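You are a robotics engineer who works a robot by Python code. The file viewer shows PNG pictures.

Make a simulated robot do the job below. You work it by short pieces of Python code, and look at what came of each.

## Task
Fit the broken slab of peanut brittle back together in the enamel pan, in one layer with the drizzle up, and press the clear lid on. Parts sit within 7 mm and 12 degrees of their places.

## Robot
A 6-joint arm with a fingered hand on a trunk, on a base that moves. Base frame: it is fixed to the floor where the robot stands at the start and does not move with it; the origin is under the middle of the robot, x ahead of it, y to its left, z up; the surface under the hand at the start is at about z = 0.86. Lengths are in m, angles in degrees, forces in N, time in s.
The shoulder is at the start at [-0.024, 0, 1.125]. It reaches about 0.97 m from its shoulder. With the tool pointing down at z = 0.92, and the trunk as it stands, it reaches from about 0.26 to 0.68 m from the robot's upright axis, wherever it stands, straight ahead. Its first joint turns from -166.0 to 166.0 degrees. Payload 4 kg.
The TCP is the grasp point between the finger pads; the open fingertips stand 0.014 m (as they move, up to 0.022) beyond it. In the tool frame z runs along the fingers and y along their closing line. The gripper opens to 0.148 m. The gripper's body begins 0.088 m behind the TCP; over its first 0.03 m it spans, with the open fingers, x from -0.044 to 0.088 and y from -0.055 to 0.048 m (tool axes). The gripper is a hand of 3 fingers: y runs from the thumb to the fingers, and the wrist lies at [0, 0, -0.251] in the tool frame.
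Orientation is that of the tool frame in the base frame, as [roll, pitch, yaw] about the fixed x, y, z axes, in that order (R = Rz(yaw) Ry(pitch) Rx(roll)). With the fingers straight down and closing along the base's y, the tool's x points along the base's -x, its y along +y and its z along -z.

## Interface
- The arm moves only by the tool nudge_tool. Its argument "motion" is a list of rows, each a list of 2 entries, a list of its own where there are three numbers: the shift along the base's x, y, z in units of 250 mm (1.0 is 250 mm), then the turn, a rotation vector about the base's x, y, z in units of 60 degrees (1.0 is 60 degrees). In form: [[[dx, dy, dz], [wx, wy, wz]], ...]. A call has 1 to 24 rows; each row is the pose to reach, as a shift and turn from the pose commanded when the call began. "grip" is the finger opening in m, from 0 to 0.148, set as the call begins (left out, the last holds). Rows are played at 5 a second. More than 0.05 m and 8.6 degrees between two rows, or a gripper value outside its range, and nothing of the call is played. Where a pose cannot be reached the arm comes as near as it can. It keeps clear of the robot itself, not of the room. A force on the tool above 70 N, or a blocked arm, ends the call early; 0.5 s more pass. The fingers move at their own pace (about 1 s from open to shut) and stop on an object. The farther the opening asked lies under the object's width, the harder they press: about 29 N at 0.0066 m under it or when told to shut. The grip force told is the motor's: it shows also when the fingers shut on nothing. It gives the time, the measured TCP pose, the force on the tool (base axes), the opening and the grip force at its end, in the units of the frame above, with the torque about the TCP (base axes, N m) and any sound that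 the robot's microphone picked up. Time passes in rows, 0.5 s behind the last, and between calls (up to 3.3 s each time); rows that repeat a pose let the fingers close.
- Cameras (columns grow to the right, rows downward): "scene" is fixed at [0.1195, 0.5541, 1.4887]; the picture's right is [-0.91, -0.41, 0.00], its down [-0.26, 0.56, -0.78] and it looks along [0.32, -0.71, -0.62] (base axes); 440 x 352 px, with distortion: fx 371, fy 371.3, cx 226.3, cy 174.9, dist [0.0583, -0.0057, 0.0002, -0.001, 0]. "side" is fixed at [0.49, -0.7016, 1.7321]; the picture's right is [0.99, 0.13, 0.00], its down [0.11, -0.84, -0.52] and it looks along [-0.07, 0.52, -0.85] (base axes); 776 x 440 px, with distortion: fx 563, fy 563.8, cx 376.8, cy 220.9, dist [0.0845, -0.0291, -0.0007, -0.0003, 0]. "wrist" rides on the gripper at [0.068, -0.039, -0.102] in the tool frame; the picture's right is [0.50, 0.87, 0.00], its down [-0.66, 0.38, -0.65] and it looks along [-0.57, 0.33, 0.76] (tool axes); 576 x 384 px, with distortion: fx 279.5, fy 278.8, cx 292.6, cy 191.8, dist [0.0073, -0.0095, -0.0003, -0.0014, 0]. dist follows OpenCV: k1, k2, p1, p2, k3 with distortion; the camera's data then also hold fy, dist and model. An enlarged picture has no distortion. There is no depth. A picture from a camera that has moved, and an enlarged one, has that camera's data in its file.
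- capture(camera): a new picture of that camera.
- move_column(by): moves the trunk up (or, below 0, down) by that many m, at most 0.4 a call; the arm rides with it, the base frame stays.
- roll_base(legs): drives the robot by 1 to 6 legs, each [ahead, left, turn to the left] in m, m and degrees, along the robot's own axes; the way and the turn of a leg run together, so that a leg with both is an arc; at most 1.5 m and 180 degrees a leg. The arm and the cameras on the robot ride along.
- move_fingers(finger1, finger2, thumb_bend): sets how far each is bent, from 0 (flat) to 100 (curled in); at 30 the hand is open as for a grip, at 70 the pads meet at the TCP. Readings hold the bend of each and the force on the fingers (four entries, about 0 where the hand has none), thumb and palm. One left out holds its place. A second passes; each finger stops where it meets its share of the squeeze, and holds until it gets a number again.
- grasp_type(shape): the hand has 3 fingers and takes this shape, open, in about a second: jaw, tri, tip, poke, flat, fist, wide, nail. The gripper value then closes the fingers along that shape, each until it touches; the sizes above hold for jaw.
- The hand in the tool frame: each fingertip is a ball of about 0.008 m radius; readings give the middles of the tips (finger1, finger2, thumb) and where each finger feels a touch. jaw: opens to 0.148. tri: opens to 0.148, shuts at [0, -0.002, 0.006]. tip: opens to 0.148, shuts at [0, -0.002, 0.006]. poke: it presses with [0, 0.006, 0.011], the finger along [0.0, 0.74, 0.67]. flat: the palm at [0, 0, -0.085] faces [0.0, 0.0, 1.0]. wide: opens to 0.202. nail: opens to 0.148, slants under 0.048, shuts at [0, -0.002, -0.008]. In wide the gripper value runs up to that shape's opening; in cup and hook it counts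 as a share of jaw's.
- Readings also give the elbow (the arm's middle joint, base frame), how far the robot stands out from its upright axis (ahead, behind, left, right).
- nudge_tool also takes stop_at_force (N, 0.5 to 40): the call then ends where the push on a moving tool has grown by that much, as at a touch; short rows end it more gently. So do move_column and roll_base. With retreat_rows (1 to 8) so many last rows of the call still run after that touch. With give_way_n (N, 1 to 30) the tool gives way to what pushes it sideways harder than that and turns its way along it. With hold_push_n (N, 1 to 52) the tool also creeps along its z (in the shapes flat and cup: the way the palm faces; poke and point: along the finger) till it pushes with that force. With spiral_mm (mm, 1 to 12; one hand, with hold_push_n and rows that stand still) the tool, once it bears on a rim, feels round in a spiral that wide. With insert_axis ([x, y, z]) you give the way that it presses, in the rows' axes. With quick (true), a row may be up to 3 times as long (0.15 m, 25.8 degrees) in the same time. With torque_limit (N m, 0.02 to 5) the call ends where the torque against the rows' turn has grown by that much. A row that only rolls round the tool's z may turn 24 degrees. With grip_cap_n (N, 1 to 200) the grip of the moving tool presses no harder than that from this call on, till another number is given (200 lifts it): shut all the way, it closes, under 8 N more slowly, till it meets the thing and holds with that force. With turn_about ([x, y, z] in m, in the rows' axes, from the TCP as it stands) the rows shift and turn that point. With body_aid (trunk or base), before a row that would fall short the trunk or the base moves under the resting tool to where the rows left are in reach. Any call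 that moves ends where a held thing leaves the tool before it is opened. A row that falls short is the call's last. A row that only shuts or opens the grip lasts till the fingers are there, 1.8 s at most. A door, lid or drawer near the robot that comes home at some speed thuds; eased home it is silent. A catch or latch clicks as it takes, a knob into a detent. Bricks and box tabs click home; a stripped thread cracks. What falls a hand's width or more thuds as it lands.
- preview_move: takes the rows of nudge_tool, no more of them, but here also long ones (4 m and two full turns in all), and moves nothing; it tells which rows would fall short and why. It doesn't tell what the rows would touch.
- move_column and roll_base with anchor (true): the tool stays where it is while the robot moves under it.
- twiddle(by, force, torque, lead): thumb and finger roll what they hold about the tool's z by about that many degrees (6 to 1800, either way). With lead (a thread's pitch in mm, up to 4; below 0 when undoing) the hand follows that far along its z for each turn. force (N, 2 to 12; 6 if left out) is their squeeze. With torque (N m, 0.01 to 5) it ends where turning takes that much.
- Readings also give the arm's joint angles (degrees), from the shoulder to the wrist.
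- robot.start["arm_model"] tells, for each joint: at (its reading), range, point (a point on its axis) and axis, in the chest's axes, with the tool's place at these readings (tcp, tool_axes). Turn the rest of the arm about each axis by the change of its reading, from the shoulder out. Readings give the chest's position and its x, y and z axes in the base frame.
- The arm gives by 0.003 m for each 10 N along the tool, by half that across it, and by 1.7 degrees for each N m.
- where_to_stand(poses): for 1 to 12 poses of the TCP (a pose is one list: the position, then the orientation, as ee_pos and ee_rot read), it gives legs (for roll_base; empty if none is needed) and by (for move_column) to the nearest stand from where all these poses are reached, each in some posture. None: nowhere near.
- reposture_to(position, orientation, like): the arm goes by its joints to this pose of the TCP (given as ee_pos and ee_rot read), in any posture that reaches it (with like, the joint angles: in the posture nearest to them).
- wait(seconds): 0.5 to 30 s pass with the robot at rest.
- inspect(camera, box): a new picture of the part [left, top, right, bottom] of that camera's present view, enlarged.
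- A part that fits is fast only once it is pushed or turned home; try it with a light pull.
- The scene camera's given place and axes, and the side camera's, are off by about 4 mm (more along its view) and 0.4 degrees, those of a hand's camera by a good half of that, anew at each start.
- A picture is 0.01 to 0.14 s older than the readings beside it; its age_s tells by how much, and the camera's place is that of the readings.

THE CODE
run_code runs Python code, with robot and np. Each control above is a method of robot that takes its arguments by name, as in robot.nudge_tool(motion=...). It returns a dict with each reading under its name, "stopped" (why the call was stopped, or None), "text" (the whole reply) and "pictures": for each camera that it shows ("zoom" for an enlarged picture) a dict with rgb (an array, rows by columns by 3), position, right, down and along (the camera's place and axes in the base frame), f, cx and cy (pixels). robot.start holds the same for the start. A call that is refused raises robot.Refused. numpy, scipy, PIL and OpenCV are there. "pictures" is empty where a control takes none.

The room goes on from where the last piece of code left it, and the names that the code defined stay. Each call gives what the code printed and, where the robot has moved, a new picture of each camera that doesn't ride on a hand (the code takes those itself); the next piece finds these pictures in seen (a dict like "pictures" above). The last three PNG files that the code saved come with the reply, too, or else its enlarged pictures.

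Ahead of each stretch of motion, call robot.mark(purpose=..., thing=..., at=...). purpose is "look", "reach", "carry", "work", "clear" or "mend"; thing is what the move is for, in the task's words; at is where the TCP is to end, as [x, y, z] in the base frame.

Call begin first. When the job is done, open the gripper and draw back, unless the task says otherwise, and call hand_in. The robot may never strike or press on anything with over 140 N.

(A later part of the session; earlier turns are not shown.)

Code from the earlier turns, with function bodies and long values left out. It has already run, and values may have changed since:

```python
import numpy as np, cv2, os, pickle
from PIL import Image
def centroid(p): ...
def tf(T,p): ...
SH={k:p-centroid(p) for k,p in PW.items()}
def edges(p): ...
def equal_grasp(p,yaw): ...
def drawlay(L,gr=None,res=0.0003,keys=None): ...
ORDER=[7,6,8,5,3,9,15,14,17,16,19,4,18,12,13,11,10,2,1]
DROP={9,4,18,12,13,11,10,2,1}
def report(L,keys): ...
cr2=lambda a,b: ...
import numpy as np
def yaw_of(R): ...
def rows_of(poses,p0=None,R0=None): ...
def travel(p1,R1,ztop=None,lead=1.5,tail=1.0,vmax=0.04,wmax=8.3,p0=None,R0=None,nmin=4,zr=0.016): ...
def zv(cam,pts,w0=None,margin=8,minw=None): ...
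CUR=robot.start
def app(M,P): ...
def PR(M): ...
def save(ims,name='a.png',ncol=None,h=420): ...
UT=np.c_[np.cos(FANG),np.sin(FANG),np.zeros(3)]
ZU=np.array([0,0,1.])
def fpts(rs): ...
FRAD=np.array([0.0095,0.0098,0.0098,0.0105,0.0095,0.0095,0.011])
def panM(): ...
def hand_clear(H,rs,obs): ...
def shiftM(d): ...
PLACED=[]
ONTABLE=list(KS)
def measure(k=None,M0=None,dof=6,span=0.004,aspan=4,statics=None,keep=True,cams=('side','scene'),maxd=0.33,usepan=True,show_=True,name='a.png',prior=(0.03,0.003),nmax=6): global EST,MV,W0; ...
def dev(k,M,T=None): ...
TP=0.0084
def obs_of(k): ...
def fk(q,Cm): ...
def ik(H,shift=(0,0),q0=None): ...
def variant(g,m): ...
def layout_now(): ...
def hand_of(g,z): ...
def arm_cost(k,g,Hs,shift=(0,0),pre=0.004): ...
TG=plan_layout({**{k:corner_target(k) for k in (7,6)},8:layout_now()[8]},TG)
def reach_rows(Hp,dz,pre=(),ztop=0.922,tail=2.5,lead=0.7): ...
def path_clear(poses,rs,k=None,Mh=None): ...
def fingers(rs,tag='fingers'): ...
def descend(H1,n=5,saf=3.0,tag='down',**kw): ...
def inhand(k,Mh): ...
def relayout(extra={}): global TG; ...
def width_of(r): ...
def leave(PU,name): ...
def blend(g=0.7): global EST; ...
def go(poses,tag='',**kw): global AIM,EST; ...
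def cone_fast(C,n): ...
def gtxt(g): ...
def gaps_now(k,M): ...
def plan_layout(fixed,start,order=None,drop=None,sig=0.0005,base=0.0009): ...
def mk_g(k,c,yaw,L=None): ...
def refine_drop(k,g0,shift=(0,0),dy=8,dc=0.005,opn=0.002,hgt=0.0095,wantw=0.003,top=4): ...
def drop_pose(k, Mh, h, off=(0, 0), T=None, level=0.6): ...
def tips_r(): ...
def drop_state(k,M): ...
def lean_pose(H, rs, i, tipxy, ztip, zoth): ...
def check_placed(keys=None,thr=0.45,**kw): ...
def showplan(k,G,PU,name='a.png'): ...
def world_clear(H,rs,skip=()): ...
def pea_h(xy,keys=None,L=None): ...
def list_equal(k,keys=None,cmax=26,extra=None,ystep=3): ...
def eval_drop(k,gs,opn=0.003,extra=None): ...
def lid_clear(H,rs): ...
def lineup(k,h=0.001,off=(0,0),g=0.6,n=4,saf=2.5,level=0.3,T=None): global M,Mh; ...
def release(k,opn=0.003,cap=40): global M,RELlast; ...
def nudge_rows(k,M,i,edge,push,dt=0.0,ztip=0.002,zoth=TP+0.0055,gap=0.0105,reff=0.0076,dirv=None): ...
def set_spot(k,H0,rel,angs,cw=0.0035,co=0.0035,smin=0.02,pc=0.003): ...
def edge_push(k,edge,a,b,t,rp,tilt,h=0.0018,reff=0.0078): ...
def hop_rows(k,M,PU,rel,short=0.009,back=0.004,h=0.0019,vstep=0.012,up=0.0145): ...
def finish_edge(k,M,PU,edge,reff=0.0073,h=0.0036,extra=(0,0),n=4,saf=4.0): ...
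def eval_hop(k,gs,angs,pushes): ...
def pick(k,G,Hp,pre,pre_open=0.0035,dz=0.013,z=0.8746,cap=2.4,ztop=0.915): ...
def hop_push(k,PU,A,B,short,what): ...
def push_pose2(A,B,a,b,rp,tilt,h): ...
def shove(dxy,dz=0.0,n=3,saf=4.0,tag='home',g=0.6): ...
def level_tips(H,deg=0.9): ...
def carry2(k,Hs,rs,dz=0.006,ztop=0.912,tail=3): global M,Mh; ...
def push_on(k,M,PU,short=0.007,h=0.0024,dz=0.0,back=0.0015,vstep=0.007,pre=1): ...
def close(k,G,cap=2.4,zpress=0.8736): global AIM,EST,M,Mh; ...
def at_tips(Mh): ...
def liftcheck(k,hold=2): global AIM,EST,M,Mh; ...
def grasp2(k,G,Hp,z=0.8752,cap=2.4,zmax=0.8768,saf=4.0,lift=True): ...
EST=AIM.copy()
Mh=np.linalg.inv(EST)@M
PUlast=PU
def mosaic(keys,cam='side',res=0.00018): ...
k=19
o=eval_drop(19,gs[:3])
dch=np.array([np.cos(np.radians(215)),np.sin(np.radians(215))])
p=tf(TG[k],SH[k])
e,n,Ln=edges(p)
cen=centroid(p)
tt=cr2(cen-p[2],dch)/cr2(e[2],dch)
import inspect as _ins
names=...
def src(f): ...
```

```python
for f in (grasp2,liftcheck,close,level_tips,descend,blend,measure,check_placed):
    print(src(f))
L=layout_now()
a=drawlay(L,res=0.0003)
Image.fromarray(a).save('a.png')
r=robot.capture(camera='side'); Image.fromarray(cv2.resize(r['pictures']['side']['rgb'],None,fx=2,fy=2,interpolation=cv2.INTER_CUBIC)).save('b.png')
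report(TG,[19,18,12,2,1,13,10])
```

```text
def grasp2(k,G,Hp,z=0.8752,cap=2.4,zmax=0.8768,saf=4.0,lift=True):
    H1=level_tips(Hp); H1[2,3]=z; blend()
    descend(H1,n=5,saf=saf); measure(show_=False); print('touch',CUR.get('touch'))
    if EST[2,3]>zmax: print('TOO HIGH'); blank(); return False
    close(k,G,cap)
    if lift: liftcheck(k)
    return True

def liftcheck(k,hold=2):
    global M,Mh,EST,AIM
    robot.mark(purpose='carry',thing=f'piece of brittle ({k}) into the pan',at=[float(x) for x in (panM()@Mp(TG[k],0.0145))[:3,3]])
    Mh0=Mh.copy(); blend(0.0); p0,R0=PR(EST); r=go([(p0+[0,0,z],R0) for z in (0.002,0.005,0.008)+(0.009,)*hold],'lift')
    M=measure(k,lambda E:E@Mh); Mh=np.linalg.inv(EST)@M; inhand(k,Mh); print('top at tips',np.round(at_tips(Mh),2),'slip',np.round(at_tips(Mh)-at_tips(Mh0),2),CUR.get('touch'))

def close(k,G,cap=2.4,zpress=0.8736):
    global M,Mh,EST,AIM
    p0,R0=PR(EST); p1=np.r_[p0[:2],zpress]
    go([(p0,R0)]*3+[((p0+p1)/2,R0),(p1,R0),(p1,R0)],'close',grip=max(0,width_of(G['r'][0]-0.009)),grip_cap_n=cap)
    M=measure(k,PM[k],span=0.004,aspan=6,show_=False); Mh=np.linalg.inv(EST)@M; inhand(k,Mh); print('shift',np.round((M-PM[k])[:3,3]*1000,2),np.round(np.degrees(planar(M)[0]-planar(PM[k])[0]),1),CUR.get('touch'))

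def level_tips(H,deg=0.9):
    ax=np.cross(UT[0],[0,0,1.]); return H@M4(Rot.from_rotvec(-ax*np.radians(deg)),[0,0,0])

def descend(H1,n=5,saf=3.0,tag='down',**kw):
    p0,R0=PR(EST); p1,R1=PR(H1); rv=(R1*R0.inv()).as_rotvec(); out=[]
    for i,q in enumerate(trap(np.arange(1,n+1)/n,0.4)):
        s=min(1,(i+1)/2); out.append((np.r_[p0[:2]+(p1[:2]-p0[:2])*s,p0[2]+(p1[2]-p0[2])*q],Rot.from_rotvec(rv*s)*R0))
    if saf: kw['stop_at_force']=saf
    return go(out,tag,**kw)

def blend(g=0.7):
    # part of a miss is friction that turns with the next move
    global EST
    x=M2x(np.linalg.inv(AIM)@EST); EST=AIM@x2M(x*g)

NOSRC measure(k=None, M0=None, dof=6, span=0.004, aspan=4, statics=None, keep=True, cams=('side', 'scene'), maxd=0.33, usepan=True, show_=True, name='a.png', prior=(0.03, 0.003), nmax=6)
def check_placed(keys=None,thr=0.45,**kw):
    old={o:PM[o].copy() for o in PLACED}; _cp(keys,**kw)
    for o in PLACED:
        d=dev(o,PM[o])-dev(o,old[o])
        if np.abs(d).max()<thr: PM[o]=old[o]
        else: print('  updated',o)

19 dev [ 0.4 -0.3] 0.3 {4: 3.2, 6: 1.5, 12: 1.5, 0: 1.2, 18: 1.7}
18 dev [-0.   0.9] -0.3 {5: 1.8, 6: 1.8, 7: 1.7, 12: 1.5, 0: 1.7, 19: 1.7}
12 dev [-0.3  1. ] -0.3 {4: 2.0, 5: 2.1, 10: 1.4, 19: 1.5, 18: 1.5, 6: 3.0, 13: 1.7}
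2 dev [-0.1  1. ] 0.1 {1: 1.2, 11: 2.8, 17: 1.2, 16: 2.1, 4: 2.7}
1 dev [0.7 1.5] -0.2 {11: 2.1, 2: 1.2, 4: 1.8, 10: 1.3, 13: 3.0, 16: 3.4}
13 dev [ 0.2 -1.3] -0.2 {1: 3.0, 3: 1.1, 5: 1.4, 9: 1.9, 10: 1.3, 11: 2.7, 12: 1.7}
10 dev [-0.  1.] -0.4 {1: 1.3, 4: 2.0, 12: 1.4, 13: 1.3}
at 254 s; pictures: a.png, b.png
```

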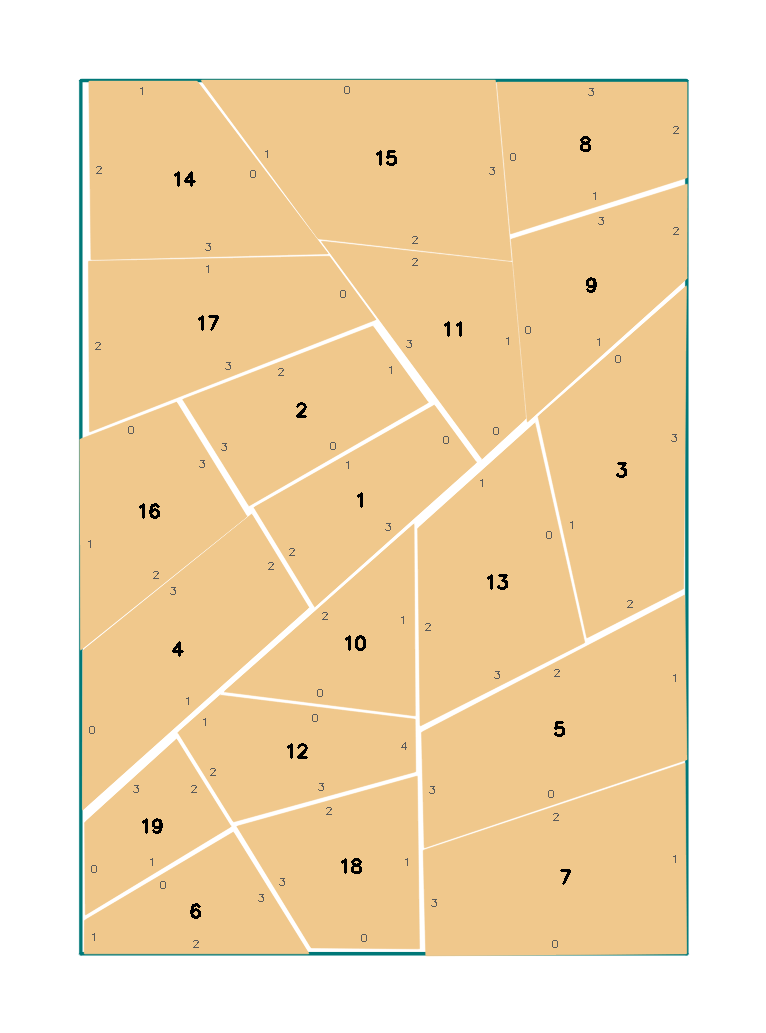

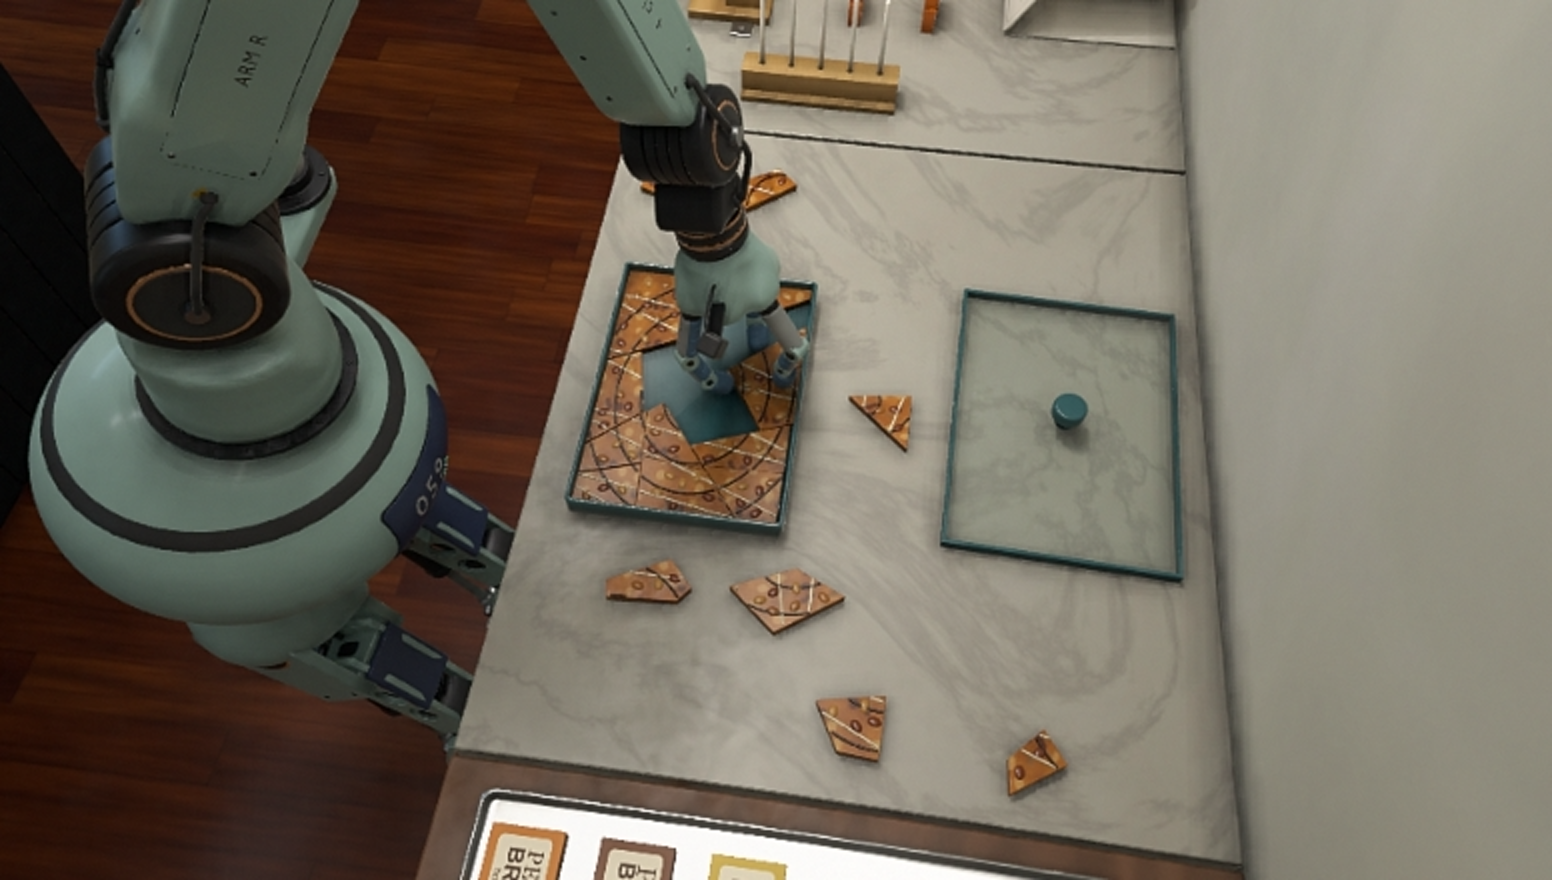

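```python
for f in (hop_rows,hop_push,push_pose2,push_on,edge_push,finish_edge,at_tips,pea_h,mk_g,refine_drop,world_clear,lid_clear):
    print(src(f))
G=o[6][1]; print(gtxt(G)); print({a:(np.round(b*1000,1) if hasattr(b,'shape') else b) for a,b in G.items()}); print(o[6][3])
```

```text
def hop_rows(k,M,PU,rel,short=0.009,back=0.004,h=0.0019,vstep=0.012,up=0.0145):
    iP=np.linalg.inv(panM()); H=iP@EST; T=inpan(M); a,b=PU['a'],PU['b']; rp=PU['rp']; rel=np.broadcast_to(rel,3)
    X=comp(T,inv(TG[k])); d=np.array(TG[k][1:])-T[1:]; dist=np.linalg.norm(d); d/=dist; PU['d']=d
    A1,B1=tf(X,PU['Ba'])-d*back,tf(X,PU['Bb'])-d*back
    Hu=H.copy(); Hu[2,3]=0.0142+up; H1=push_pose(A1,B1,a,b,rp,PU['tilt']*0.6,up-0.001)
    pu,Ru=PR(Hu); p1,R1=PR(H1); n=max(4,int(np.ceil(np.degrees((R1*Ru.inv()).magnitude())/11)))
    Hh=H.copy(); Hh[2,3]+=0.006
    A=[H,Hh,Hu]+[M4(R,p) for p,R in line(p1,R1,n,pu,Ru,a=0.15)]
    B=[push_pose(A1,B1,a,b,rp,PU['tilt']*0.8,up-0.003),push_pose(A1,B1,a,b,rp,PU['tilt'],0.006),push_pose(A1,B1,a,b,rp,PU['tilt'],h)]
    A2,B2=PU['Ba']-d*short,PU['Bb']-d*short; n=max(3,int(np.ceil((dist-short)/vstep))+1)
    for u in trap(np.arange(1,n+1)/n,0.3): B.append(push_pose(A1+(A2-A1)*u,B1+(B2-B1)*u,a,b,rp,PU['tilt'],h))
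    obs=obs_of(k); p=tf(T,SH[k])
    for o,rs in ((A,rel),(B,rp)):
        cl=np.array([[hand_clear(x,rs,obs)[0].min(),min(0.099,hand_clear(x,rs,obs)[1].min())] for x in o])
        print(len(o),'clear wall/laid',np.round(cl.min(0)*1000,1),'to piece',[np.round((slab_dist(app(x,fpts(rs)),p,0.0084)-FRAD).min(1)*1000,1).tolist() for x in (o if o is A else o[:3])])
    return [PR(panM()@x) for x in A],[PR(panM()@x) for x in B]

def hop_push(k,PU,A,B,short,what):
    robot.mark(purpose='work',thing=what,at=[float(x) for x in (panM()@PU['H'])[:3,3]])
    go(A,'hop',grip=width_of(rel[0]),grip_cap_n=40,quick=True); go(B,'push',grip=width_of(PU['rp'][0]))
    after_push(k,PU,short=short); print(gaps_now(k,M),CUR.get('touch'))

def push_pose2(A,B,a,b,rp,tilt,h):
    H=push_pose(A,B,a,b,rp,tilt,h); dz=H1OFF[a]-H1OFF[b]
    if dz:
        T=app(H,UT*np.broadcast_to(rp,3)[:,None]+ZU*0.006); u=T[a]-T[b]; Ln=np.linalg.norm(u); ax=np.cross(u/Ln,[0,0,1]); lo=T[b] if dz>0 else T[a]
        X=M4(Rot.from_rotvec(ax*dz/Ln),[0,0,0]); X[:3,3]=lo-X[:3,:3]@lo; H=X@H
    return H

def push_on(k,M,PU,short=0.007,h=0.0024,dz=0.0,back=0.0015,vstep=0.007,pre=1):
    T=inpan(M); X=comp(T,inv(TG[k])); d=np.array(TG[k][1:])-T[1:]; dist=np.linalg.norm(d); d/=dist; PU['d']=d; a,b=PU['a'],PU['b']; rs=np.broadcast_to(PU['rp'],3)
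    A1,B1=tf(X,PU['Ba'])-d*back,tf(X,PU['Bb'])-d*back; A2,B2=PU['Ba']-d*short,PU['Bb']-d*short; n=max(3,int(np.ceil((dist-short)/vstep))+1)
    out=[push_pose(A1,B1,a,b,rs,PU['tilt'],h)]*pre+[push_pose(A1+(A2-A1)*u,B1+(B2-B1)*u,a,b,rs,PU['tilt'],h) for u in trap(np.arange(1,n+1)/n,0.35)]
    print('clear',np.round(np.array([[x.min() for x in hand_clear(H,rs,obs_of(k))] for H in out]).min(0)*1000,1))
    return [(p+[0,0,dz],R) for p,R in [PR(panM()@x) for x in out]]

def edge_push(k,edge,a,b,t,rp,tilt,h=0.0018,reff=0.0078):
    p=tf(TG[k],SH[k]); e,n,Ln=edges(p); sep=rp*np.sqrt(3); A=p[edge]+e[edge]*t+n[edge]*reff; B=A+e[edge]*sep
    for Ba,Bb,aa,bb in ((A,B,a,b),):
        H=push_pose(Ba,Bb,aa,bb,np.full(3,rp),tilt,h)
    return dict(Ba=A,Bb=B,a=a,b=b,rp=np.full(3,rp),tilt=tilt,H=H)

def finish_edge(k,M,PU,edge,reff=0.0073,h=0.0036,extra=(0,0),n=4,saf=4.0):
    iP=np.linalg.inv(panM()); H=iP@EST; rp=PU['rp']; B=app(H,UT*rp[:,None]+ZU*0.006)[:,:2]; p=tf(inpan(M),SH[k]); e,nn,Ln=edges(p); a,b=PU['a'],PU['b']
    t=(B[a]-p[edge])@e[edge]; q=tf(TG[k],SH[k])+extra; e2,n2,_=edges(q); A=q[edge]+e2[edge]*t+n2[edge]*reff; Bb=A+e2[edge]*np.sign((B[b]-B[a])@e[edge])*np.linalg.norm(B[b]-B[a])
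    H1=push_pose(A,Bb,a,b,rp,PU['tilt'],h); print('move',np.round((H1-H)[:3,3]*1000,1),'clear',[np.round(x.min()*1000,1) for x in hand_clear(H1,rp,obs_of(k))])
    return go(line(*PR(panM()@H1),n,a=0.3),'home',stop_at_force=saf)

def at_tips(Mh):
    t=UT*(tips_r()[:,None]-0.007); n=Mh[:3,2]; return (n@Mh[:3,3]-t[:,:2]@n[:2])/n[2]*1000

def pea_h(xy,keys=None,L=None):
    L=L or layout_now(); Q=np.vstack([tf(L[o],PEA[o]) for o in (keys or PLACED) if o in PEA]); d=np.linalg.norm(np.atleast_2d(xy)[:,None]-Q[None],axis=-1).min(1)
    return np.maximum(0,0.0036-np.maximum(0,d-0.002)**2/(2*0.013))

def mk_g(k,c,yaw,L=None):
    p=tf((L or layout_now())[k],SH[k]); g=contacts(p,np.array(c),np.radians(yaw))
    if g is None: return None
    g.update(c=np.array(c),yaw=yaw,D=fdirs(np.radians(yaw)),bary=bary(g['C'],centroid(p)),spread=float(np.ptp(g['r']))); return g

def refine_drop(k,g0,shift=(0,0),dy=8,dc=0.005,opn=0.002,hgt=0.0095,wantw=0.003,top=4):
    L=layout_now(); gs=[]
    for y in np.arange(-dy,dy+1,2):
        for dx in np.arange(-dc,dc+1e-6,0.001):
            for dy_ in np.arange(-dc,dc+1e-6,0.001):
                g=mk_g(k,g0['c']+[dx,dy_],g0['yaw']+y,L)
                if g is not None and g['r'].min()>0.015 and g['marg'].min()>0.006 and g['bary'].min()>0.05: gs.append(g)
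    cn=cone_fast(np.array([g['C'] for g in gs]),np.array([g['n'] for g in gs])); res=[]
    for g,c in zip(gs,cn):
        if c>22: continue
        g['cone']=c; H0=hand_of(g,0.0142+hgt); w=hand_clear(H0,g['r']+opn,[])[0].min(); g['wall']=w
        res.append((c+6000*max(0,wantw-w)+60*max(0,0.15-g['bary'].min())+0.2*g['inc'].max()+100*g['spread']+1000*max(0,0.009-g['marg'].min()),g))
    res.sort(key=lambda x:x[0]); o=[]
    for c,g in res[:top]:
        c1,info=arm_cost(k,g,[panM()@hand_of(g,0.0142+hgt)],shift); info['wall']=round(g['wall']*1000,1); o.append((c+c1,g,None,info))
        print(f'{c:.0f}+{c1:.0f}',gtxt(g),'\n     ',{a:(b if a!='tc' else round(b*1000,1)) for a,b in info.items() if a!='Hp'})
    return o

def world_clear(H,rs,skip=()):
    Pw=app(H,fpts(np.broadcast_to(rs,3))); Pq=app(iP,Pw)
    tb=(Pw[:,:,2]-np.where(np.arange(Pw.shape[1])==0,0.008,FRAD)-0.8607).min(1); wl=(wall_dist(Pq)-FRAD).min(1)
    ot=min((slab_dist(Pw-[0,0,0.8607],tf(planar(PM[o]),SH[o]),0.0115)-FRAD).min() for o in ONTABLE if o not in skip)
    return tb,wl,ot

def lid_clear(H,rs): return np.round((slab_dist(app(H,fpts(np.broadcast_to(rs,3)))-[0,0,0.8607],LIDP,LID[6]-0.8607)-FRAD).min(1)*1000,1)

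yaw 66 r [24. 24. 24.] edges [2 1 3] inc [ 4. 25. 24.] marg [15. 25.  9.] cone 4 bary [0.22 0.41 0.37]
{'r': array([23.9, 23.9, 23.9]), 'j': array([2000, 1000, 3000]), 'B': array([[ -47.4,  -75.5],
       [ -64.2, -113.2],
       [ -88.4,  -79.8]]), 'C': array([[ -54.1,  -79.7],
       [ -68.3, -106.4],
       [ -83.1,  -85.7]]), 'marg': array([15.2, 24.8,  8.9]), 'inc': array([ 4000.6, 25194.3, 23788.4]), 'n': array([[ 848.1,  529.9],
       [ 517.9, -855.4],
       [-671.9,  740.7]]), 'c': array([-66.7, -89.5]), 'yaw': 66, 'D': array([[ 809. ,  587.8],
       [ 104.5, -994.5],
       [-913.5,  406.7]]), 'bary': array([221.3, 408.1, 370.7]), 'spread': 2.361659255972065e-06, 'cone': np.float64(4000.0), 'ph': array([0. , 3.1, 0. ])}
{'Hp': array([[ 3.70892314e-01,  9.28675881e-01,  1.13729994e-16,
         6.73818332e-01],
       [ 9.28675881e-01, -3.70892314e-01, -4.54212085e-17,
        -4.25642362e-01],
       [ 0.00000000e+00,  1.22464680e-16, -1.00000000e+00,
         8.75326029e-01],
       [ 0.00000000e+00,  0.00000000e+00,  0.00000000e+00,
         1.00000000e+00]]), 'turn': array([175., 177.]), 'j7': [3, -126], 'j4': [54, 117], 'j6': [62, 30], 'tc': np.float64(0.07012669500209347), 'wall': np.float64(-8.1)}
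at 254 s; pictures: none, as the robot has not moved
```

```python
gs=list_equal(19,ystep=3)
o=eval_drop(19,gs[:] if len(gs)<5 else gs[::2])
```

```text
yaw 0 r [26. 26. 26.] edges [1 0 3] inc [29. 30. 42.] marg [13. 13. 10.] cone 14 bary [0.38 0.28 0.34] peanut [3.6 0.  1.8]
yaw 3 r [25. 25. 25.] edges [1 0 3] inc [32. 33. 39.] marg [14. 10. 13.] cone 18 bary [0.38 0.23 0.38] peanut [3.6 0.  2.8]
yaw 6 r [25. 25. 25.] edges [1 0 3] inc [35. 36. 36.] marg [15.  7. 17.] cone 22 bary [0.4  0.18 0.42] peanut [3.5 0.  3.4]
yaw 51 r [25. 25. 25.] edges [2 1 3] inc [11. 40.  9.] marg [ 6. 19. 14.] cone 26 bary [0.23 0.34 0.43] peanut [0.  3.6 2.8]
yaw 54 r [24. 24. 24.] edges [2 1 3] inc [ 8. 37. 12.] marg [ 8. 20. 13.] cone 22 bary [0.23 0.35 0.42] peanut [0.  3.6 2.4]
yaw 57 r [24. 24. 24.] edges [2 1 3] inc [ 5. 34. 15.] marg [10. 21. 12.] cone 18 bary [0.23 0.36 0.41] peanut [0.  3.6 1.9]
yaw 60 r [24. 24. 24.] edges [2 1 3] inc [ 2. 31. 18.] marg [12. 22. 11.] cone 12 bary [0.23 0.38 0.39] peanut [0.  3.5 1.3]
yaw 63 r [24. 24. 24.] edges [2 1 3] inc [ 1. 28. 21.] marg [14. 24. 10.] cone 8 bary [0.23 0.39 0.38] peanut [0.  3.4 0.6]
yaw 66 r [24. 24. 24.] edges [2 1 3] inc [ 4. 25. 24.] marg [15. 25.  9.] cone 4 bary [0.22 0.41 0.37] peanut [0.  3.1 0. ]
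yaw 69 r [24. 24. 24.] edges [2 1 3] inc [ 7. 22. 27.] marg [13. 25.  8.] cone 8 bary [0.21 0.42 0.36] peanut [0.  2.7 0. ]
yaw 72 r [24. 24. 24.] edges [2 1 3] inc [10. 19. 30.] marg [12. 24.  7.] cone 14 bary [0.21 0.44 0.36] peanut [0.  2.2 0. ]
yaw 75 r [24. 24. 24.] edges [2 1 3] inc [13. 16. 33.] marg [10. 22.  6.] cone 17 bary [0.2  0.45 0.35] peanut [0.  1.5 0. ]
yaw 117 r [26. 26. 26.] edges [3 1 0] inc [45. 26. 27.] marg [ 7. 12. 12.] cone 14 bary [0.29 0.38 0.33] peanut [0.4 3.6 0. ]
0 55 0 [1 0 3] cone 14 {'turn': [241.0, 177.0], 'j7': [68, -60], 'tc': 66.4, 'wall': np.float64(-3.6)} 
1 575 120 [3 1 0] cone 14 {'turn': [121.0, 183.0], 'j7': [-52, 180], 'tc': 70.5, 'wall': np.float64(-3.6)} 
2 545 240 [0 3 1] cone 14 {'turn': [1.0, 183.0], 'j7': [-172, 60], 'tc': 66.4, 'wall': np.float64(-3.6)} 
3 51 6 [1 0 3] cone 22 {'turn': [235.0, 177.0], 'j7': [62, -66], 'tc': 68.9, 'wall': np.float64(-3.9)} 
4 558 126 [3 1 0] cone 22 {'turn': [115.0, 183.0], 'j7': [-58, 174], 'tc': 73.8, 'wall': np.float64(-3.9)} 
5 564 246 [0 3 1] cone 22 {'turn': [5.0, 183.0], 'j7': [-178, 54], 'tc': 68.9, 'wall': np.float64(-3.9)} 
6 26 54 [2 1 3] cone 22 {'turn': [187.0, 177.0], 'j7': [15, -113], 'tc': 75.0, 'wall': np.float64(-6.6)} 
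7 24 174 [3 2 1] cone 22 {'turn': [67.0, 183.0], 'j7': [-105, 127], 'tc': 73.8, 'wall': np.float64(-6.6)} 
8 90 294 [1 3 2] cone 22 {'turn': [307.0, 177.0], 'j7': [135, 7], 'tc': 73.8, 'wall': np.float64(-6.6)} 
9 22 60 [2 1 3] cone 12 {'turn': [181.0, 177.0], 'j7': [9, -119], 'tc': 72.3, 'wall': np.float64(-7.9)} 
10 24 180 [3 2 1] cone 12 {'turn': [61.0, 183.0], 'j7': [-111, 121], 'tc': 71.5, 'wall': np.float64(-7.9)} 
11 87 300 [1 3 2] cone 12 {'turn': [301.0, 177.0], 'j7': [129, 1], 'tc': 71.5, 'wall': np.float64(-7.9)} 
12 19 66 [2 1 3] cone 4 {'turn': [175.0, 177.0], 'j7': [3, -126], 'tc': 70.1, 'wall': np.float64(-8.1)} 
13 24 186 [3 2 1] cone 4 {'turn': [55.0, 183.0], 'j7': [-117, 114], 'tc': 69.4, 'wall': np.float64(-8.1)} 
14 84 306 [1 3 2] cone 4 {'turn': [295.0, 177.0], 'j7': [123, -6], 'tc': 69.4, 'wall': np.float64(-8.1)} 
15 16 72 [2 1 3] cone 14 {'turn': [169.0, 177.0], 'j7': [-3, -132], 'tc': 68.4, 'wall': np.float64(-8.1)} 
16 23 192 [3 2 1] cone 14 {'turn': [49.0, 183.0], 'j7': [-123, 108], 'tc': 67.6, 'wall': np.float64(-8.1)} 
17 81 312 [1 3 2] cone 14 {'turn': [289.0, 177.0], 'j7': [117, -12], 'tc': 67.6, 'wall': np.float64(-8.1)} 
18 584 117 [3 1 0] cone 14 {'turn': [124.0, 183.0], 'j7': [-49, 183], 'tc': 69.2, 'wall': np.float64(-3.5)} 
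19 36 237 [0 3 1] cone 14 {'turn': [4.0, 183.0], 'j7': [-169, 63], 'tc': 65.5, 'wall': np.float64(-3.5)} 
20 56 357 [1 0 3] cone 14 {'turn': [244.0, 177.0], 'j7': [71, -57], 'tc': 65.5, 'wall': np.float64(-3.5)}
at 254 s; pictures: none, as the robot has not moved
```

```python
import itertools, io, contextlib
PREF={19:66,18:14,12:100,2:116,1:4,13:70,10:42}
L=layout_now(); OPT={}
for kk,y in PREF.items():
    g=equal_grasp(tf(L[kk],SH[kk]),np.radians(y)); g=mk_g(kk,g['c'],y,L); g['cone']=cone_fast(g['C'][None],g['n'][None])[0]
    print(kk,gtxt(g)); OPT[kk]=eval_drop(kk,[g])
best=[]
for ch in itertools.product(range(3),repeat=7):
    j=-74; c=0; ok=True
    for kk,m in zip(PREF,ch):
        a,b=OPT[kk][m][3]['j7']; c+=abs(a-j)+abs(b-a); j=b
        if max(abs(a),abs(b))>160: ok=False
    if ok: best.append((c,ch))
best.sort(); print(best[:8])
```

```text
19 yaw 66 r [24. 24. 24.] edges [2 1 3] inc [ 4. 25. 24.] marg [15. 25.  9.] cone 4 bary [0.22 0.41 0.37]
0 19 66 [2 1 3] cone 4 {'turn': [175.0, 177.0], 'j7': [3, -126], 'tc': 70.1, 'wall': np.float64(-8.1)} 
1 24 186 [3 2 1] cone 4 {'turn': [55.0, 183.0], 'j7': [-117, 114], 'tc': 69.4, 'wall': np.float64(-8.1)} 
2 84 306 [1 3 2] cone 4 {'turn': [295.0, 177.0], 'j7': [123, -6], 'tc': 69.4, 'wall': np.float64(-8.1)} 
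18 yaw 14 r [30. 30. 30.] edges [1 3 2] inc [17. 13.  2.] marg [15.  7. 27.] cone 4 bary [0.29 0.3  0.41]
0 67 14 [1 3 2] cone 4 {'turn': [233.0, 183.0], 'j7': [55, -65], 'tc': 53.0, 'wall': np.float64(-7.6)} 
1 543 134 [2 1 3] cone 4 {'turn': [113.0, 177.0], 'j7': [-65, 175], 'tc': 45.4, 'wall': np.float64(-7.6)} 
2 665 254 [3 2 1] cone 4 {'turn': [353.0, 183.0], 'j7': [175, 54], 'tc': 45.4, 'wall': np.float64(-7.6)} 
12 yaw 100 r [26. 26. 26.] edges [0 3 2] inc [13. 24. 22.] marg [20. 23. 10.] cone 2 bary [0.48 0.48 0.04]
0 613 100 [0 3 2] cone 2 {'turn': [313.0, 349.0], 'j7': [136, -159], 'tc': 17.0, 'wall': np.float64(13.3)} 
1 22 220 [2 0 3] cone 2 {'turn': [193.0, 11.0], 'j7': [16, 81], 'tc': 15.1, 'wall': np.float64(9.4)} 
2 3 340 [3 2 0] cone 2 {'turn': [73.0, 11.0], 'j7': [-104, -39], 'tc': 15.1, 'wall': np.float64(9.4)} 
2 yaw 116 r [28. 28. 28.] edges [2 0 3] inc [25. 26.  6.] marg [26. 31. 18.] cone 6 bary [0.44 0.44 0.12]
0 59 116 [2 0 3] cone 6 {'turn': [118.0, 190.0], 'j7': [17, 168], 'tc': 54.3, 'wall': np.float64(19.6)} 
1 43 236 [3 2 0] cone 6 {'turn': [2.0, 190.0], 'j7': [-103, 48], 'tc': 49.8, 'wall': np.float64(15.1)} 
2 53 356 [0 3 2] cone 6 {'turn': [238.0, 170.0], 'j7': [137, -72], 'tc': 49.8, 'wall': np.float64(15.1)} 
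1 yaw 4 r [26. 26. 26.] edges [3 2 1] inc [22.  3. 26.] marg [30. 17. 29.] cone 4 bary [0.49 0.02 0.49]
0 2 4 [3 2 1] cone 4 {'turn': [24.0, 36.0], 'j7': [-63, -73], 'tc': 33.3, 'wall': np.float64(32.0)} 
1 600 124 [1 3 2] cone 4 {'turn': [264.0, 36.0], 'j7': [177, 167], 'tc': 29.2, 'wall': np.float64(38.8)} 
2 7 244 [2 1 3] cone 4 {'turn': [144.0, 36.0], 'j7': [57, 47], 'tc': 29.2, 'wall': np.float64(32.0)} 
13 yaw 70 r [34. 34. 34.] edges [0 3 2] inc [27. 17. 21.] marg [32. 27.  8.] cone 6 bary [0.35 0.29 0.36]
0 264 70 [0 3 2] cone 6 {'turn': [241.0, 247.0], 'j7': [71, -130], 'tc': 8.2, 'wall': np.float64(15.4)} 
1 16 190 [2 0 3] cone 6 {'turn': [121.0, 113.0], 'j7': [-49, 110], 'tc': 0.4, 'wall': np.float64(15.4)} 
2 26 310 [3 2 0] cone 6 {'turn': [1.0, 113.0], 'j7': [-169, -10], 'tc': 0.4, 'wall': np.float64(18.1)} 
10 yaw 42 r [25. 25. 25.] edges [1 0 2] inc [12. 11.  1.] marg [24. 24. 38.] cone 2 bary [0.29 0.29 0.42]
0 8 42 [1 0 2] cone 2 {'turn': [105.0, 83.0], 'j7': [-36, -103], 'tc': 8.5, 'wall': np.float64(41.3)} 
1 309 162 [2 1 0] cone 2 {'turn': [15.0, 277.0], 'j7': [-156, 137], 'tc': 14.1, 'wall': np.float64(46.0)} 
2 42 282 [0 2 1] cone 2 {'turn': [225.0, 83.0], 'j7': [84, 17], 'tc': 8.5, 'wall': np.float64(41.3)} 
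[(1139, (1, 0, 2, 1, 2, 1, 2)), (1159, (1, 0, 1, 2, 0, 1, 2)), (1169, (1, 0, 2, 1, 0, 1, 2)), (1177, (1, 0, 2, 1, 2, 0, 0)), (1193, (0, 0, 2, 1, 2, 1, 2)), (1193, (2, 0, 2, 1, 2, 1, 2)), (1213, (0, 0, 1, 2, 0, 1, 2)), (1213, (2, 0, 1, 2, 0, 1, 2))]
at 254 s; pictures: none, as the robot has not moved
```

```python
k=19; G=OPT[19][1][1]; Hp=OPT[19][1][3]['Hp']; print(gtxt(G), np.round(Hp[:3,3],4))
ok=pick(k,G,Hp,leave(PUlast,'piece of brittle (4)'),z=0.8752,cap=2.4); print(ok)
```

```text
yaw 186 r [24. 24. 24.] edges [3 2 1] inc [24.  4. 25.] marg [ 9. 15. 25.] cone 4 bary [0.37 0.22 0.41] [ 0.6738 -0.4256  0.8753]
clear [ 8 12 20 28]
leave t 255.3 pos [0.4041, -0.1027, 0.9173] rot [-169.5, -0.2, -116.9] F [0.4, -0.5, -0.7] w 0.0459 gf 0.0 bend [58.0, 58.0, 57.0] r [30.  30.5 29.3] z [5.1 5.5 5.6] ff [0.0, 0.1, 0.0, 0.0, 0.0, 0.0] j7 -102.1 
15 clear [ 31  26  20  19  18  26  43  60  81 105 129 153 168 165 162]
over t 258.7 pos [0.6721, -0.4268, 0.8884] rot [-180.0, 0.2, -171.6] F [-0.1, -0.8, -0.5] w 0.0383 gf 0.1 bend [60.0, 60.0, 60.0] r [27.9 27.1 27. ] z [6.1 5.6 6.5] ff [0.0, 0.0, 0.0, 0.0, 0.0, 0.0] j7 -117.6 
hand [ 673.64 -427.14  888.94] yaw -171.42 tilt [-0.14 -0.23] | -aim [-0.18 -1.49  0.61] [-0.15 -0.23  0.36] | -read [ 1.1 -1.2  0.3] | st [19] n 5+[0, 0] res 0.13/0.22 sd [0.21 0.19 0.4 ]
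pan: n 20 sides [0, 1, 3] res 0.033 moved [-0.02 -0.05  0.02] []
8 dev [ 0.27  0.21 -0.05] change [ 0.25  0.29 -0.03] n 6 [0, 1, 2, 3] res 0.08/0.20 
7 dev [-0.23 -0.39 -0.12] change [-0.17 -0.32 -0.1 ] n 2 [2, 3] res 0.00/0.01 
6 dev [-0.13  0.36 -0.11] change [-0.06  0.39 -0.09] n 3 [0, 1, 3] res 0.01/0.06 
5 dev [-0.17  0.04 -0.04] change [-0.12  0.11 -0.02] n 3 [0, 2, 3] res 0.03/0.09 
3 dev [-0.   -0.17 -0.1 ] change [ 0.02 -0.09 -0.08] n 5 [0, 1, 2, 3] res 0.04/0.21 
9 dev [0.2  0.11 0.15] change [0.19 0.19 0.17] n 7 [0, 1, 2, 3] res 0.13/0.26 
15 dev [-0.11  0.32 -0.15] change [-0.13  0.37 -0.13] n 7 [0, 1, 2, 3] res 0.08/0.40 
11 dev [ 0.02  0.01 -0.22] change [ 0.02  0.07 -0.2 ] n 9 [0, 1, 2, 3] res 0.14/0.39 
14 dev [-0.3   0.2  -0.38] change [-0.32  0.23 -0.36] n 6 [0, 1, 2, 3] res 0.07/0.35 
17 dev [-0.15  0.05  0.03] change [-0.15  0.08  0.05] n 7 [0, 1, 2, 3] res 0.09/0.21 
16 dev [-0.06  0.27 -0.34] change [-0.04  0.29 -0.32] n 5 [0, 1, 2, 3] res 0.08/0.20 
4 dev [-0.04  0.23  0.01] change [0.   0.26 0.03] n 5 [0, 1, 2, 3] res 0.10/0.17 
down t 260.5 pos [0.6727, -0.4261, 0.8753] rot [179.8, -0.4, -172.0] F [-0.7, 0.1, 0.8] w 0.0386 gf 0.2 bend [59.0, 60.0, 60.0] r [27.5 28.  27. ] z [6.4 6.3 6.5] ff [0.2, 0.2, 0.1, 0.1, 0.1, 0.0] j7 -117.0 STOP stopped in row 5: the force on the tool changed by as much as was asked; the commanded pose now lies on the row's line, as far along as the tool got
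hand [ 673.91 -425.73  875.45] yaw -171.85 tilt [0.16 0.33] | -aim [ 0.09 -0.09  0.25] [-0.01 -0.08 -0.08] | -read [ 1.  -0.5 -0.1] | st [19] n 5+[0, 0] res 0.13/0.24 sd [0.21 0.18 0.37]
touch None
close t 261.8 pos [0.6727, -0.4266, 0.8748] rot [179.7, -0.2, -172.0] F [0.4, 1.3, 4.6] w 0.0306 gf 2.2 bend [62.0, 62.0, 62.0] r [22.7 23.1 20.8] z [5.4 5.1 5. ] ff [2.4, 4.1, 0.0, 0.1, 3.1, 0.1] j7 -117.2 
hand [ 672.98 -426.34  874.63] yaw -172.01 tilt [0.22 0.23] | -aim [-0.93 -0.61  1.03] [ 0.06 -0.1  -0.16] | -read [ 0.2 -0.9  0.7] | st [] n 0+[5, 5] res 0.06/0.17 sd [0.27 0.29 0.57]
 piece 19: ztop 869.64 tilt [-0.36  0.95] sd [0.6  0.55 0.26 0.16 0.24 0.19]
in hand [ 4.9  -1.72  5.  ] [ 179.41   -0.71 -171.38] tips (array([5.42, 7.22, 6.35]), array([-0.5 ,  0.35, -0.1 ]))
shift [-1.62  0.41  0.51] -0.6 [[0.0156, 0.0057, 0.0065], [-0.0183, 0.0088, 0.0113], [0.0016, -0.0192, 0.009]]
lift t 262.9 pos [0.6724, -0.4275, 0.8807] rot [179.8, -0.4, -172.1] F [-0.1, -0.4, 0.5] w 0.0303 gf 2.7 bend [62.0, 62.0, 62.0] r [23.3 23.1 21.8] z [5.  5.1 6. ] ff [2.0, 1.3, 0.0, 0.1, 1.7, 0.1] j7 -117.1 
hand [ 672.13 -425.84  881.62] yaw -171.98 tilt [0.23 0.44] | -aim [-1.78 -0.1  -0.98] [ 0.06  0.1  -0.13] | -read [-0.6 -0.3  0.3] | st [] n 0+[5, 4] res 0.05/0.19 sd [0.27 0.87 0.6 ]
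 piece 19: ztop 876.81 tilt [-0.29  1.4 ] sd [0.47 0.54 0.26 0.2  0.84 0.42]
in hand [ 5.01 -1.94  4.84] [ 179.47   -0.95 -171.  ] tips (array([5.68, 7.39, 7.3 ]), array([-0.36,  0.27, -1.21]))
top at tips [4.74 5.24 4.84] slip [-0.21 -0.1  -0.12] [[0.0161, 0.0069, 0.0061], [-0.0145, 0.0087, 0.005], [0.003, -0.0156, 0.0051]]
True
at 263 s; pictures: scene, side, b.png, a.png
```

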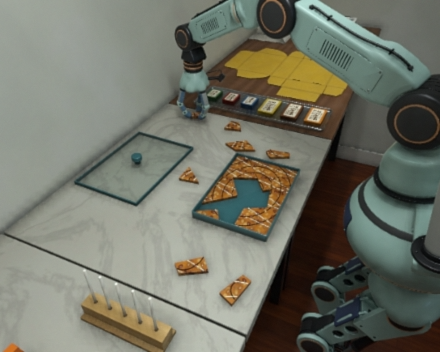

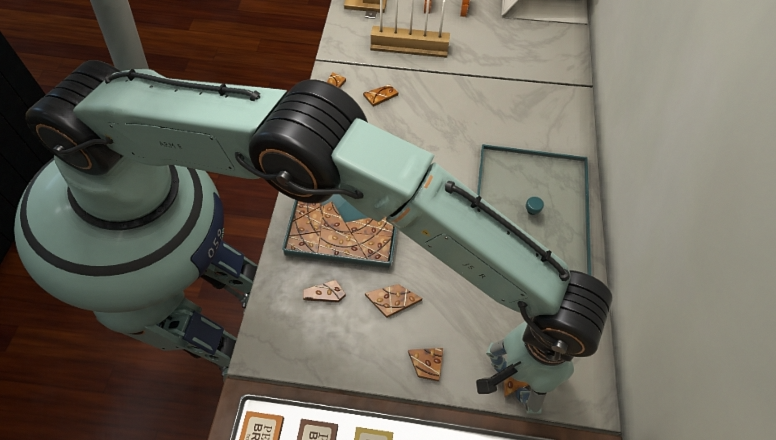

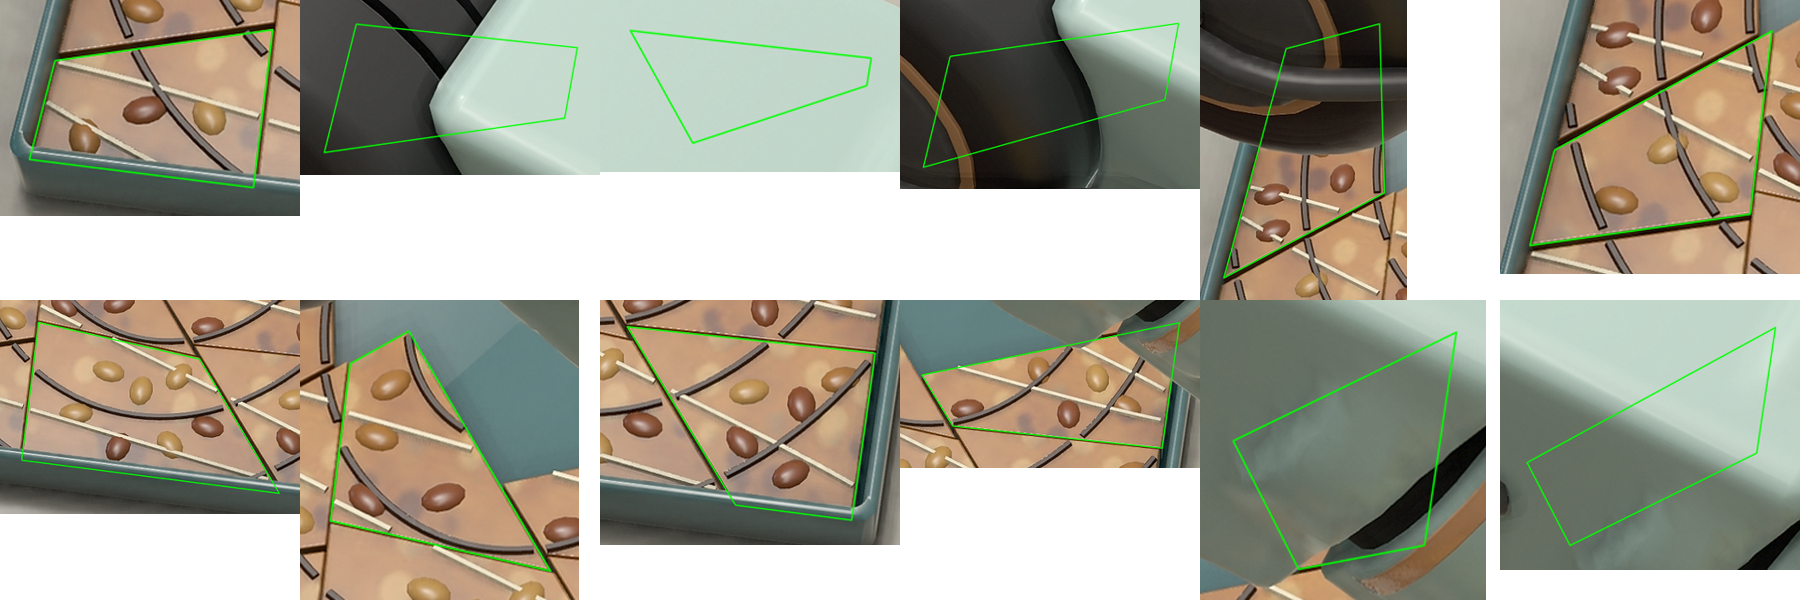

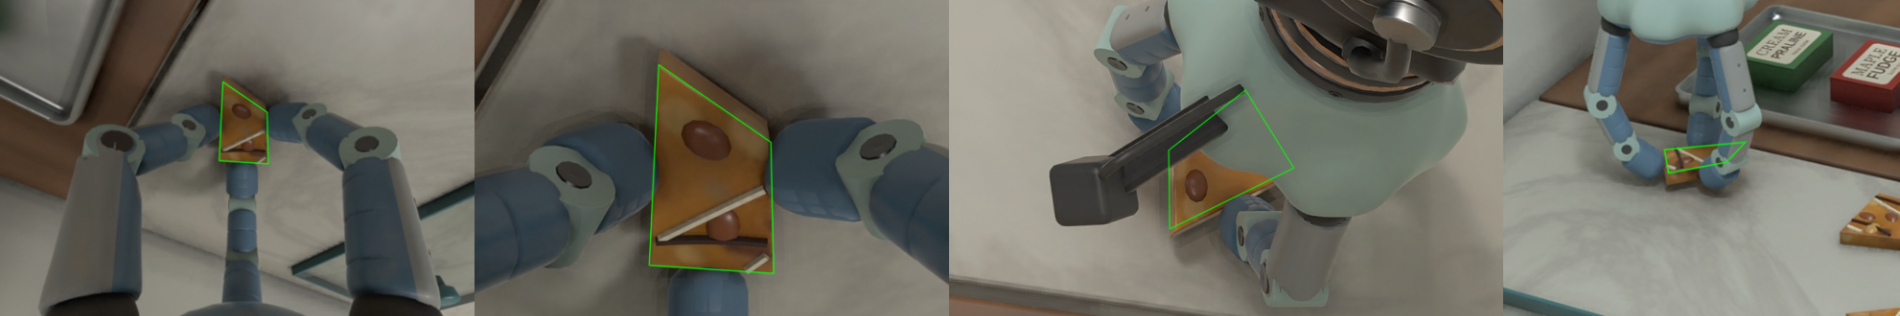

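```python
print(k,CUR.get('time'),np.round(EST[:3,3],4),np.round(tips_r()*1000,1))
iP=np.linalg.inv(panM()); u=np.array([np.cos(np.radians(35.5)),np.sin(np.radians(35.5))])
for s in (14,16,18,20,22,24,28):
  for lat in (0,1):
    off=u*s/1000+np.array([-u[1],u[0]])*lat/1000
    Hs=drop_pose(k,Mh,0.003,off=off); H=iP@Hs; B=app(H,UT*tips_r()[:,None]+ZU*0.006); B2=app(H,UT*(tips_r()[:,None]+0.004)+ZU*0.006)
    print(s,lat,'wall',round(hand_clear(H,tips_r()+0.004,[])[0].min()*1000,1),'tips over tops',np.round((B[:,2]-0.008-TP)*1000,1),'pea',np.round(np.maximum(pea_h(B[:,:2]),pea_h(B2[:,:2]))*1000,1),gaps_now(k,Hs@Mh)[0])
```

```text
19 262.9 [ 0.6721 -0.4258  0.8816] [23.3 23.1 21.8]
14 0 wall -0.6 tips over tops [2.1 2.6 2.2] pea [3.2 0.  3.6] {6: np.float64(2.62)}
14 1 wall -0.9 tips over tops [2.1 2.6 2.2] pea [3.4 0.  3.6] {6: np.float64(3.61), 4: np.float64(3.77)}
16 0 wall 0.3 tips over tops [2.1 2.6 2.2] pea [2.9 0.  3.6] {6: np.float64(2.78)}
16 1 wall -0.0 tips over tops [2.1 2.6 2.2] pea [3.1 0.  3.6] {6: np.float64(3.78), 4: np.float64(3.99)}
18 0 wall 1.5 tips over tops [2.1 2.6 2.2] pea [2.3 0.  3.6] {6: np.float64(2.95)}
18 1 wall 1.1 tips over tops [2.1 2.6 2.2] pea [2.6 0.  3.6] {6: np.float64(3.95)}
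20 0 wall 2.7 tips over tops [2.1 2.6 2.2] pea [1.5 0.  3.4] {6: np.float64(3.12)}
20 1 wall 2.3 tips over tops [2.1 2.6 2.2] pea [1.7 0.  3.4] {}
22 0 wall 4.0 tips over tops [2.1 2.6 2.2] pea [0.3 0.  3. ] {6: np.float64(3.28)}
22 1 wall 3.6 tips over tops [2.1 2.6 2.2] pea [0.6 0.  2.9] {}
24 0 wall 5.4 tips over tops [2.1 2.6 2.2] pea [0.  0.  2.3] {6: np.float64(3.45)}
24 1 wall 4.9 tips over tops [2.1 2.6 2.2] pea [0.  0.  2.2] {}
28 0 wall 7.9 tips over tops [2.1 2.6 2.2] pea [0. 0. 0.] {6: np.float64(3.78)}
28 1 wall 7.5 tips over tops [2.1 2.6 2.2] pea [0. 0. 0.] {}
at 263 s; pictures: none, as the robot has not moved
```

```python
off19=u*0.028+np.array([-u[1],u[0]])*0.0008
Hs=drop_pose(k,Mh,0.002,off=off19)
p1,R1=PR(Hs); p0,R0=PR(EST)
print(yaw_of(R0),yaw_of(R1))
path=travel(p1+[0,0,0.004],R1,ztop=0.912,lead=1.0,tail=3,p0=p0,R0=R0,zr=0.011,wmax=12,vmax=0.045)
print(len(path),[round(yaw_of(R)) for p,R in path]); print([np.round(p,3).tolist() for p,R in path])
pr=robot.preview_move(motion=rows_of(path,p0,R0)); print(pr['text'][:600])
```

```text
-171.97655598895986 6.295581493965731
21 [-172, -176, 173, 162, 150, 138, 126, 115, 103, 91, 80, 68, 56, 44, 33, 21, 10, 6, 6, 6, 6]
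[[0.672, -0.426, 0.891], [0.668, -0.42, 0.906], [0.654, -0.401, 0.912], [0.637, -0.376, 0.912], [0.619, -0.352, 0.912], [0.602, -0.327, 0.912], [0.584, -0.302, 0.912], [0.566, -0.277, 0.912], [0.549, -0.253, 0.912], [0.531, -0.228, 0.912], [0.513, -0.203, 0.912], [0.496, -0.179, 0.912], [0.478, -0.154, 0.912], [0.46, -0.129, 0.912], [0.443, -0.104, 0.912], [0.425, -0.08, 0.912], [0.412, -0.061, 0.912], [0.407, -0.055, 0.912], [0.407, -0.055, 0.91], [0.407, -0.055, 0.899], [0.407, -0.055, 0.892]]
would fall short: row 18, 19, 20, 21 (row 18: joint 6 at its end (1 is at the shoulder); short by 0.0 m and 74.0 degrees; another posture of the arm reaches the last pose; with body_aid the robot looks for a place from which the rows are in reach)
fingertips at the last pose, as now bent (base frame): [[0.429, -0.065, 0.888], [0.39, -0.07, 0.888], [0.406, -0.034, 0.887]]
at 263 s; pictures: scene, side
```

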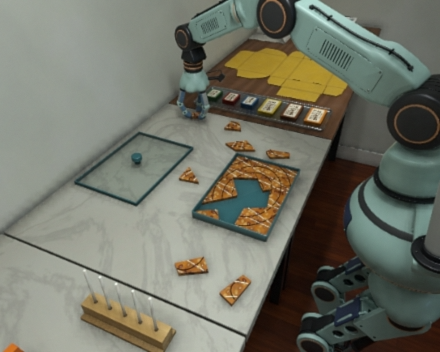

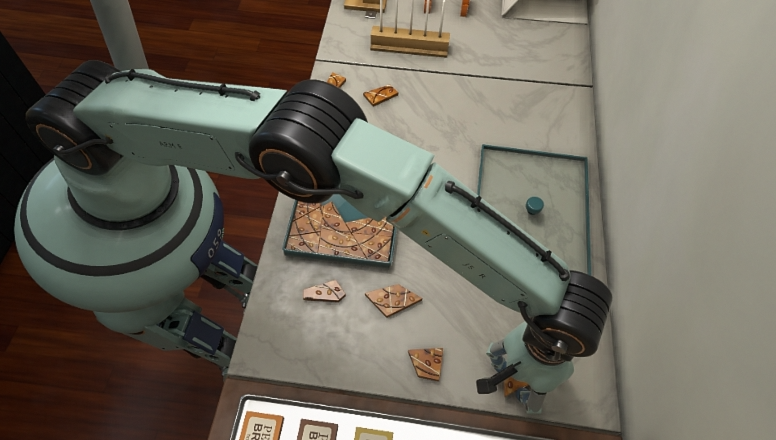

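```python
rw=rows_of(path,p0,R0)
for r_ in rw: print(np.round(r_[0],3),np.round(np.array(r_[1])*60,1))
print({a:b for a,b in CUR.items() if 'joint' in a})
print(robot.start['arm_model'])
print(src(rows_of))
```

```text
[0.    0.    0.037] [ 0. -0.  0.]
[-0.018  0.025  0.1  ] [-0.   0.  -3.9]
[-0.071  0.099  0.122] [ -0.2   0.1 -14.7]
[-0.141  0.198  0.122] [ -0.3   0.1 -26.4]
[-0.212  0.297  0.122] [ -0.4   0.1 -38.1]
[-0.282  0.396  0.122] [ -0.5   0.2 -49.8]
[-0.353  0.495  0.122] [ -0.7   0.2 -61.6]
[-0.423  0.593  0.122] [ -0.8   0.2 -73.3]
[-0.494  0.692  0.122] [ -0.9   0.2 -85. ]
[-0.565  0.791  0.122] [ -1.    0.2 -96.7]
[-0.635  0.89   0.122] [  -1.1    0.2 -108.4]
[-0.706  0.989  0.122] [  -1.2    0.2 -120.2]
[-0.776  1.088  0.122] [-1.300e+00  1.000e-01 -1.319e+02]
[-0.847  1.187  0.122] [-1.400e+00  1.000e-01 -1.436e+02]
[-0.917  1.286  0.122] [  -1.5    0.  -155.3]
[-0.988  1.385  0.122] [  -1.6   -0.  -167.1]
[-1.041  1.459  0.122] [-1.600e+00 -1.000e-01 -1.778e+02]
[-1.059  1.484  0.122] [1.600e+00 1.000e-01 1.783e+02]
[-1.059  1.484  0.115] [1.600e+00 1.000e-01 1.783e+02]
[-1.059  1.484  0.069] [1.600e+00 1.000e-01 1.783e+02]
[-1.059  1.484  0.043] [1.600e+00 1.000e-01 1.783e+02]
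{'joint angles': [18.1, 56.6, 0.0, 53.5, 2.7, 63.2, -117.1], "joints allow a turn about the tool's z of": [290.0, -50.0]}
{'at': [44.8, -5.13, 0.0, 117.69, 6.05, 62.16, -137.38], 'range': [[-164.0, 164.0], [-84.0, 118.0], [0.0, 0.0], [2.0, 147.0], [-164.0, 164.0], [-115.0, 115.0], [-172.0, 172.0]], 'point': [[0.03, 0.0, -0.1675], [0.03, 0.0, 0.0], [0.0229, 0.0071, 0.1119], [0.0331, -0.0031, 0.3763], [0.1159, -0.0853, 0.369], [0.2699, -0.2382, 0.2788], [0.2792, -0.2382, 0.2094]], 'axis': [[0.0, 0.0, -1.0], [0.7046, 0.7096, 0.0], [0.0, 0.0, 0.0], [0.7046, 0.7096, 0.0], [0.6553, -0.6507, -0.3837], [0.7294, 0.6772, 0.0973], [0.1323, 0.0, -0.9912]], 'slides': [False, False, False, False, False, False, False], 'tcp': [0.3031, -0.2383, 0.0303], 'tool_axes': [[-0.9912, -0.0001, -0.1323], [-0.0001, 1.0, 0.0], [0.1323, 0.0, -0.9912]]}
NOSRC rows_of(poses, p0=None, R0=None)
at 263 s; pictures: none, as the robot has not moved
```

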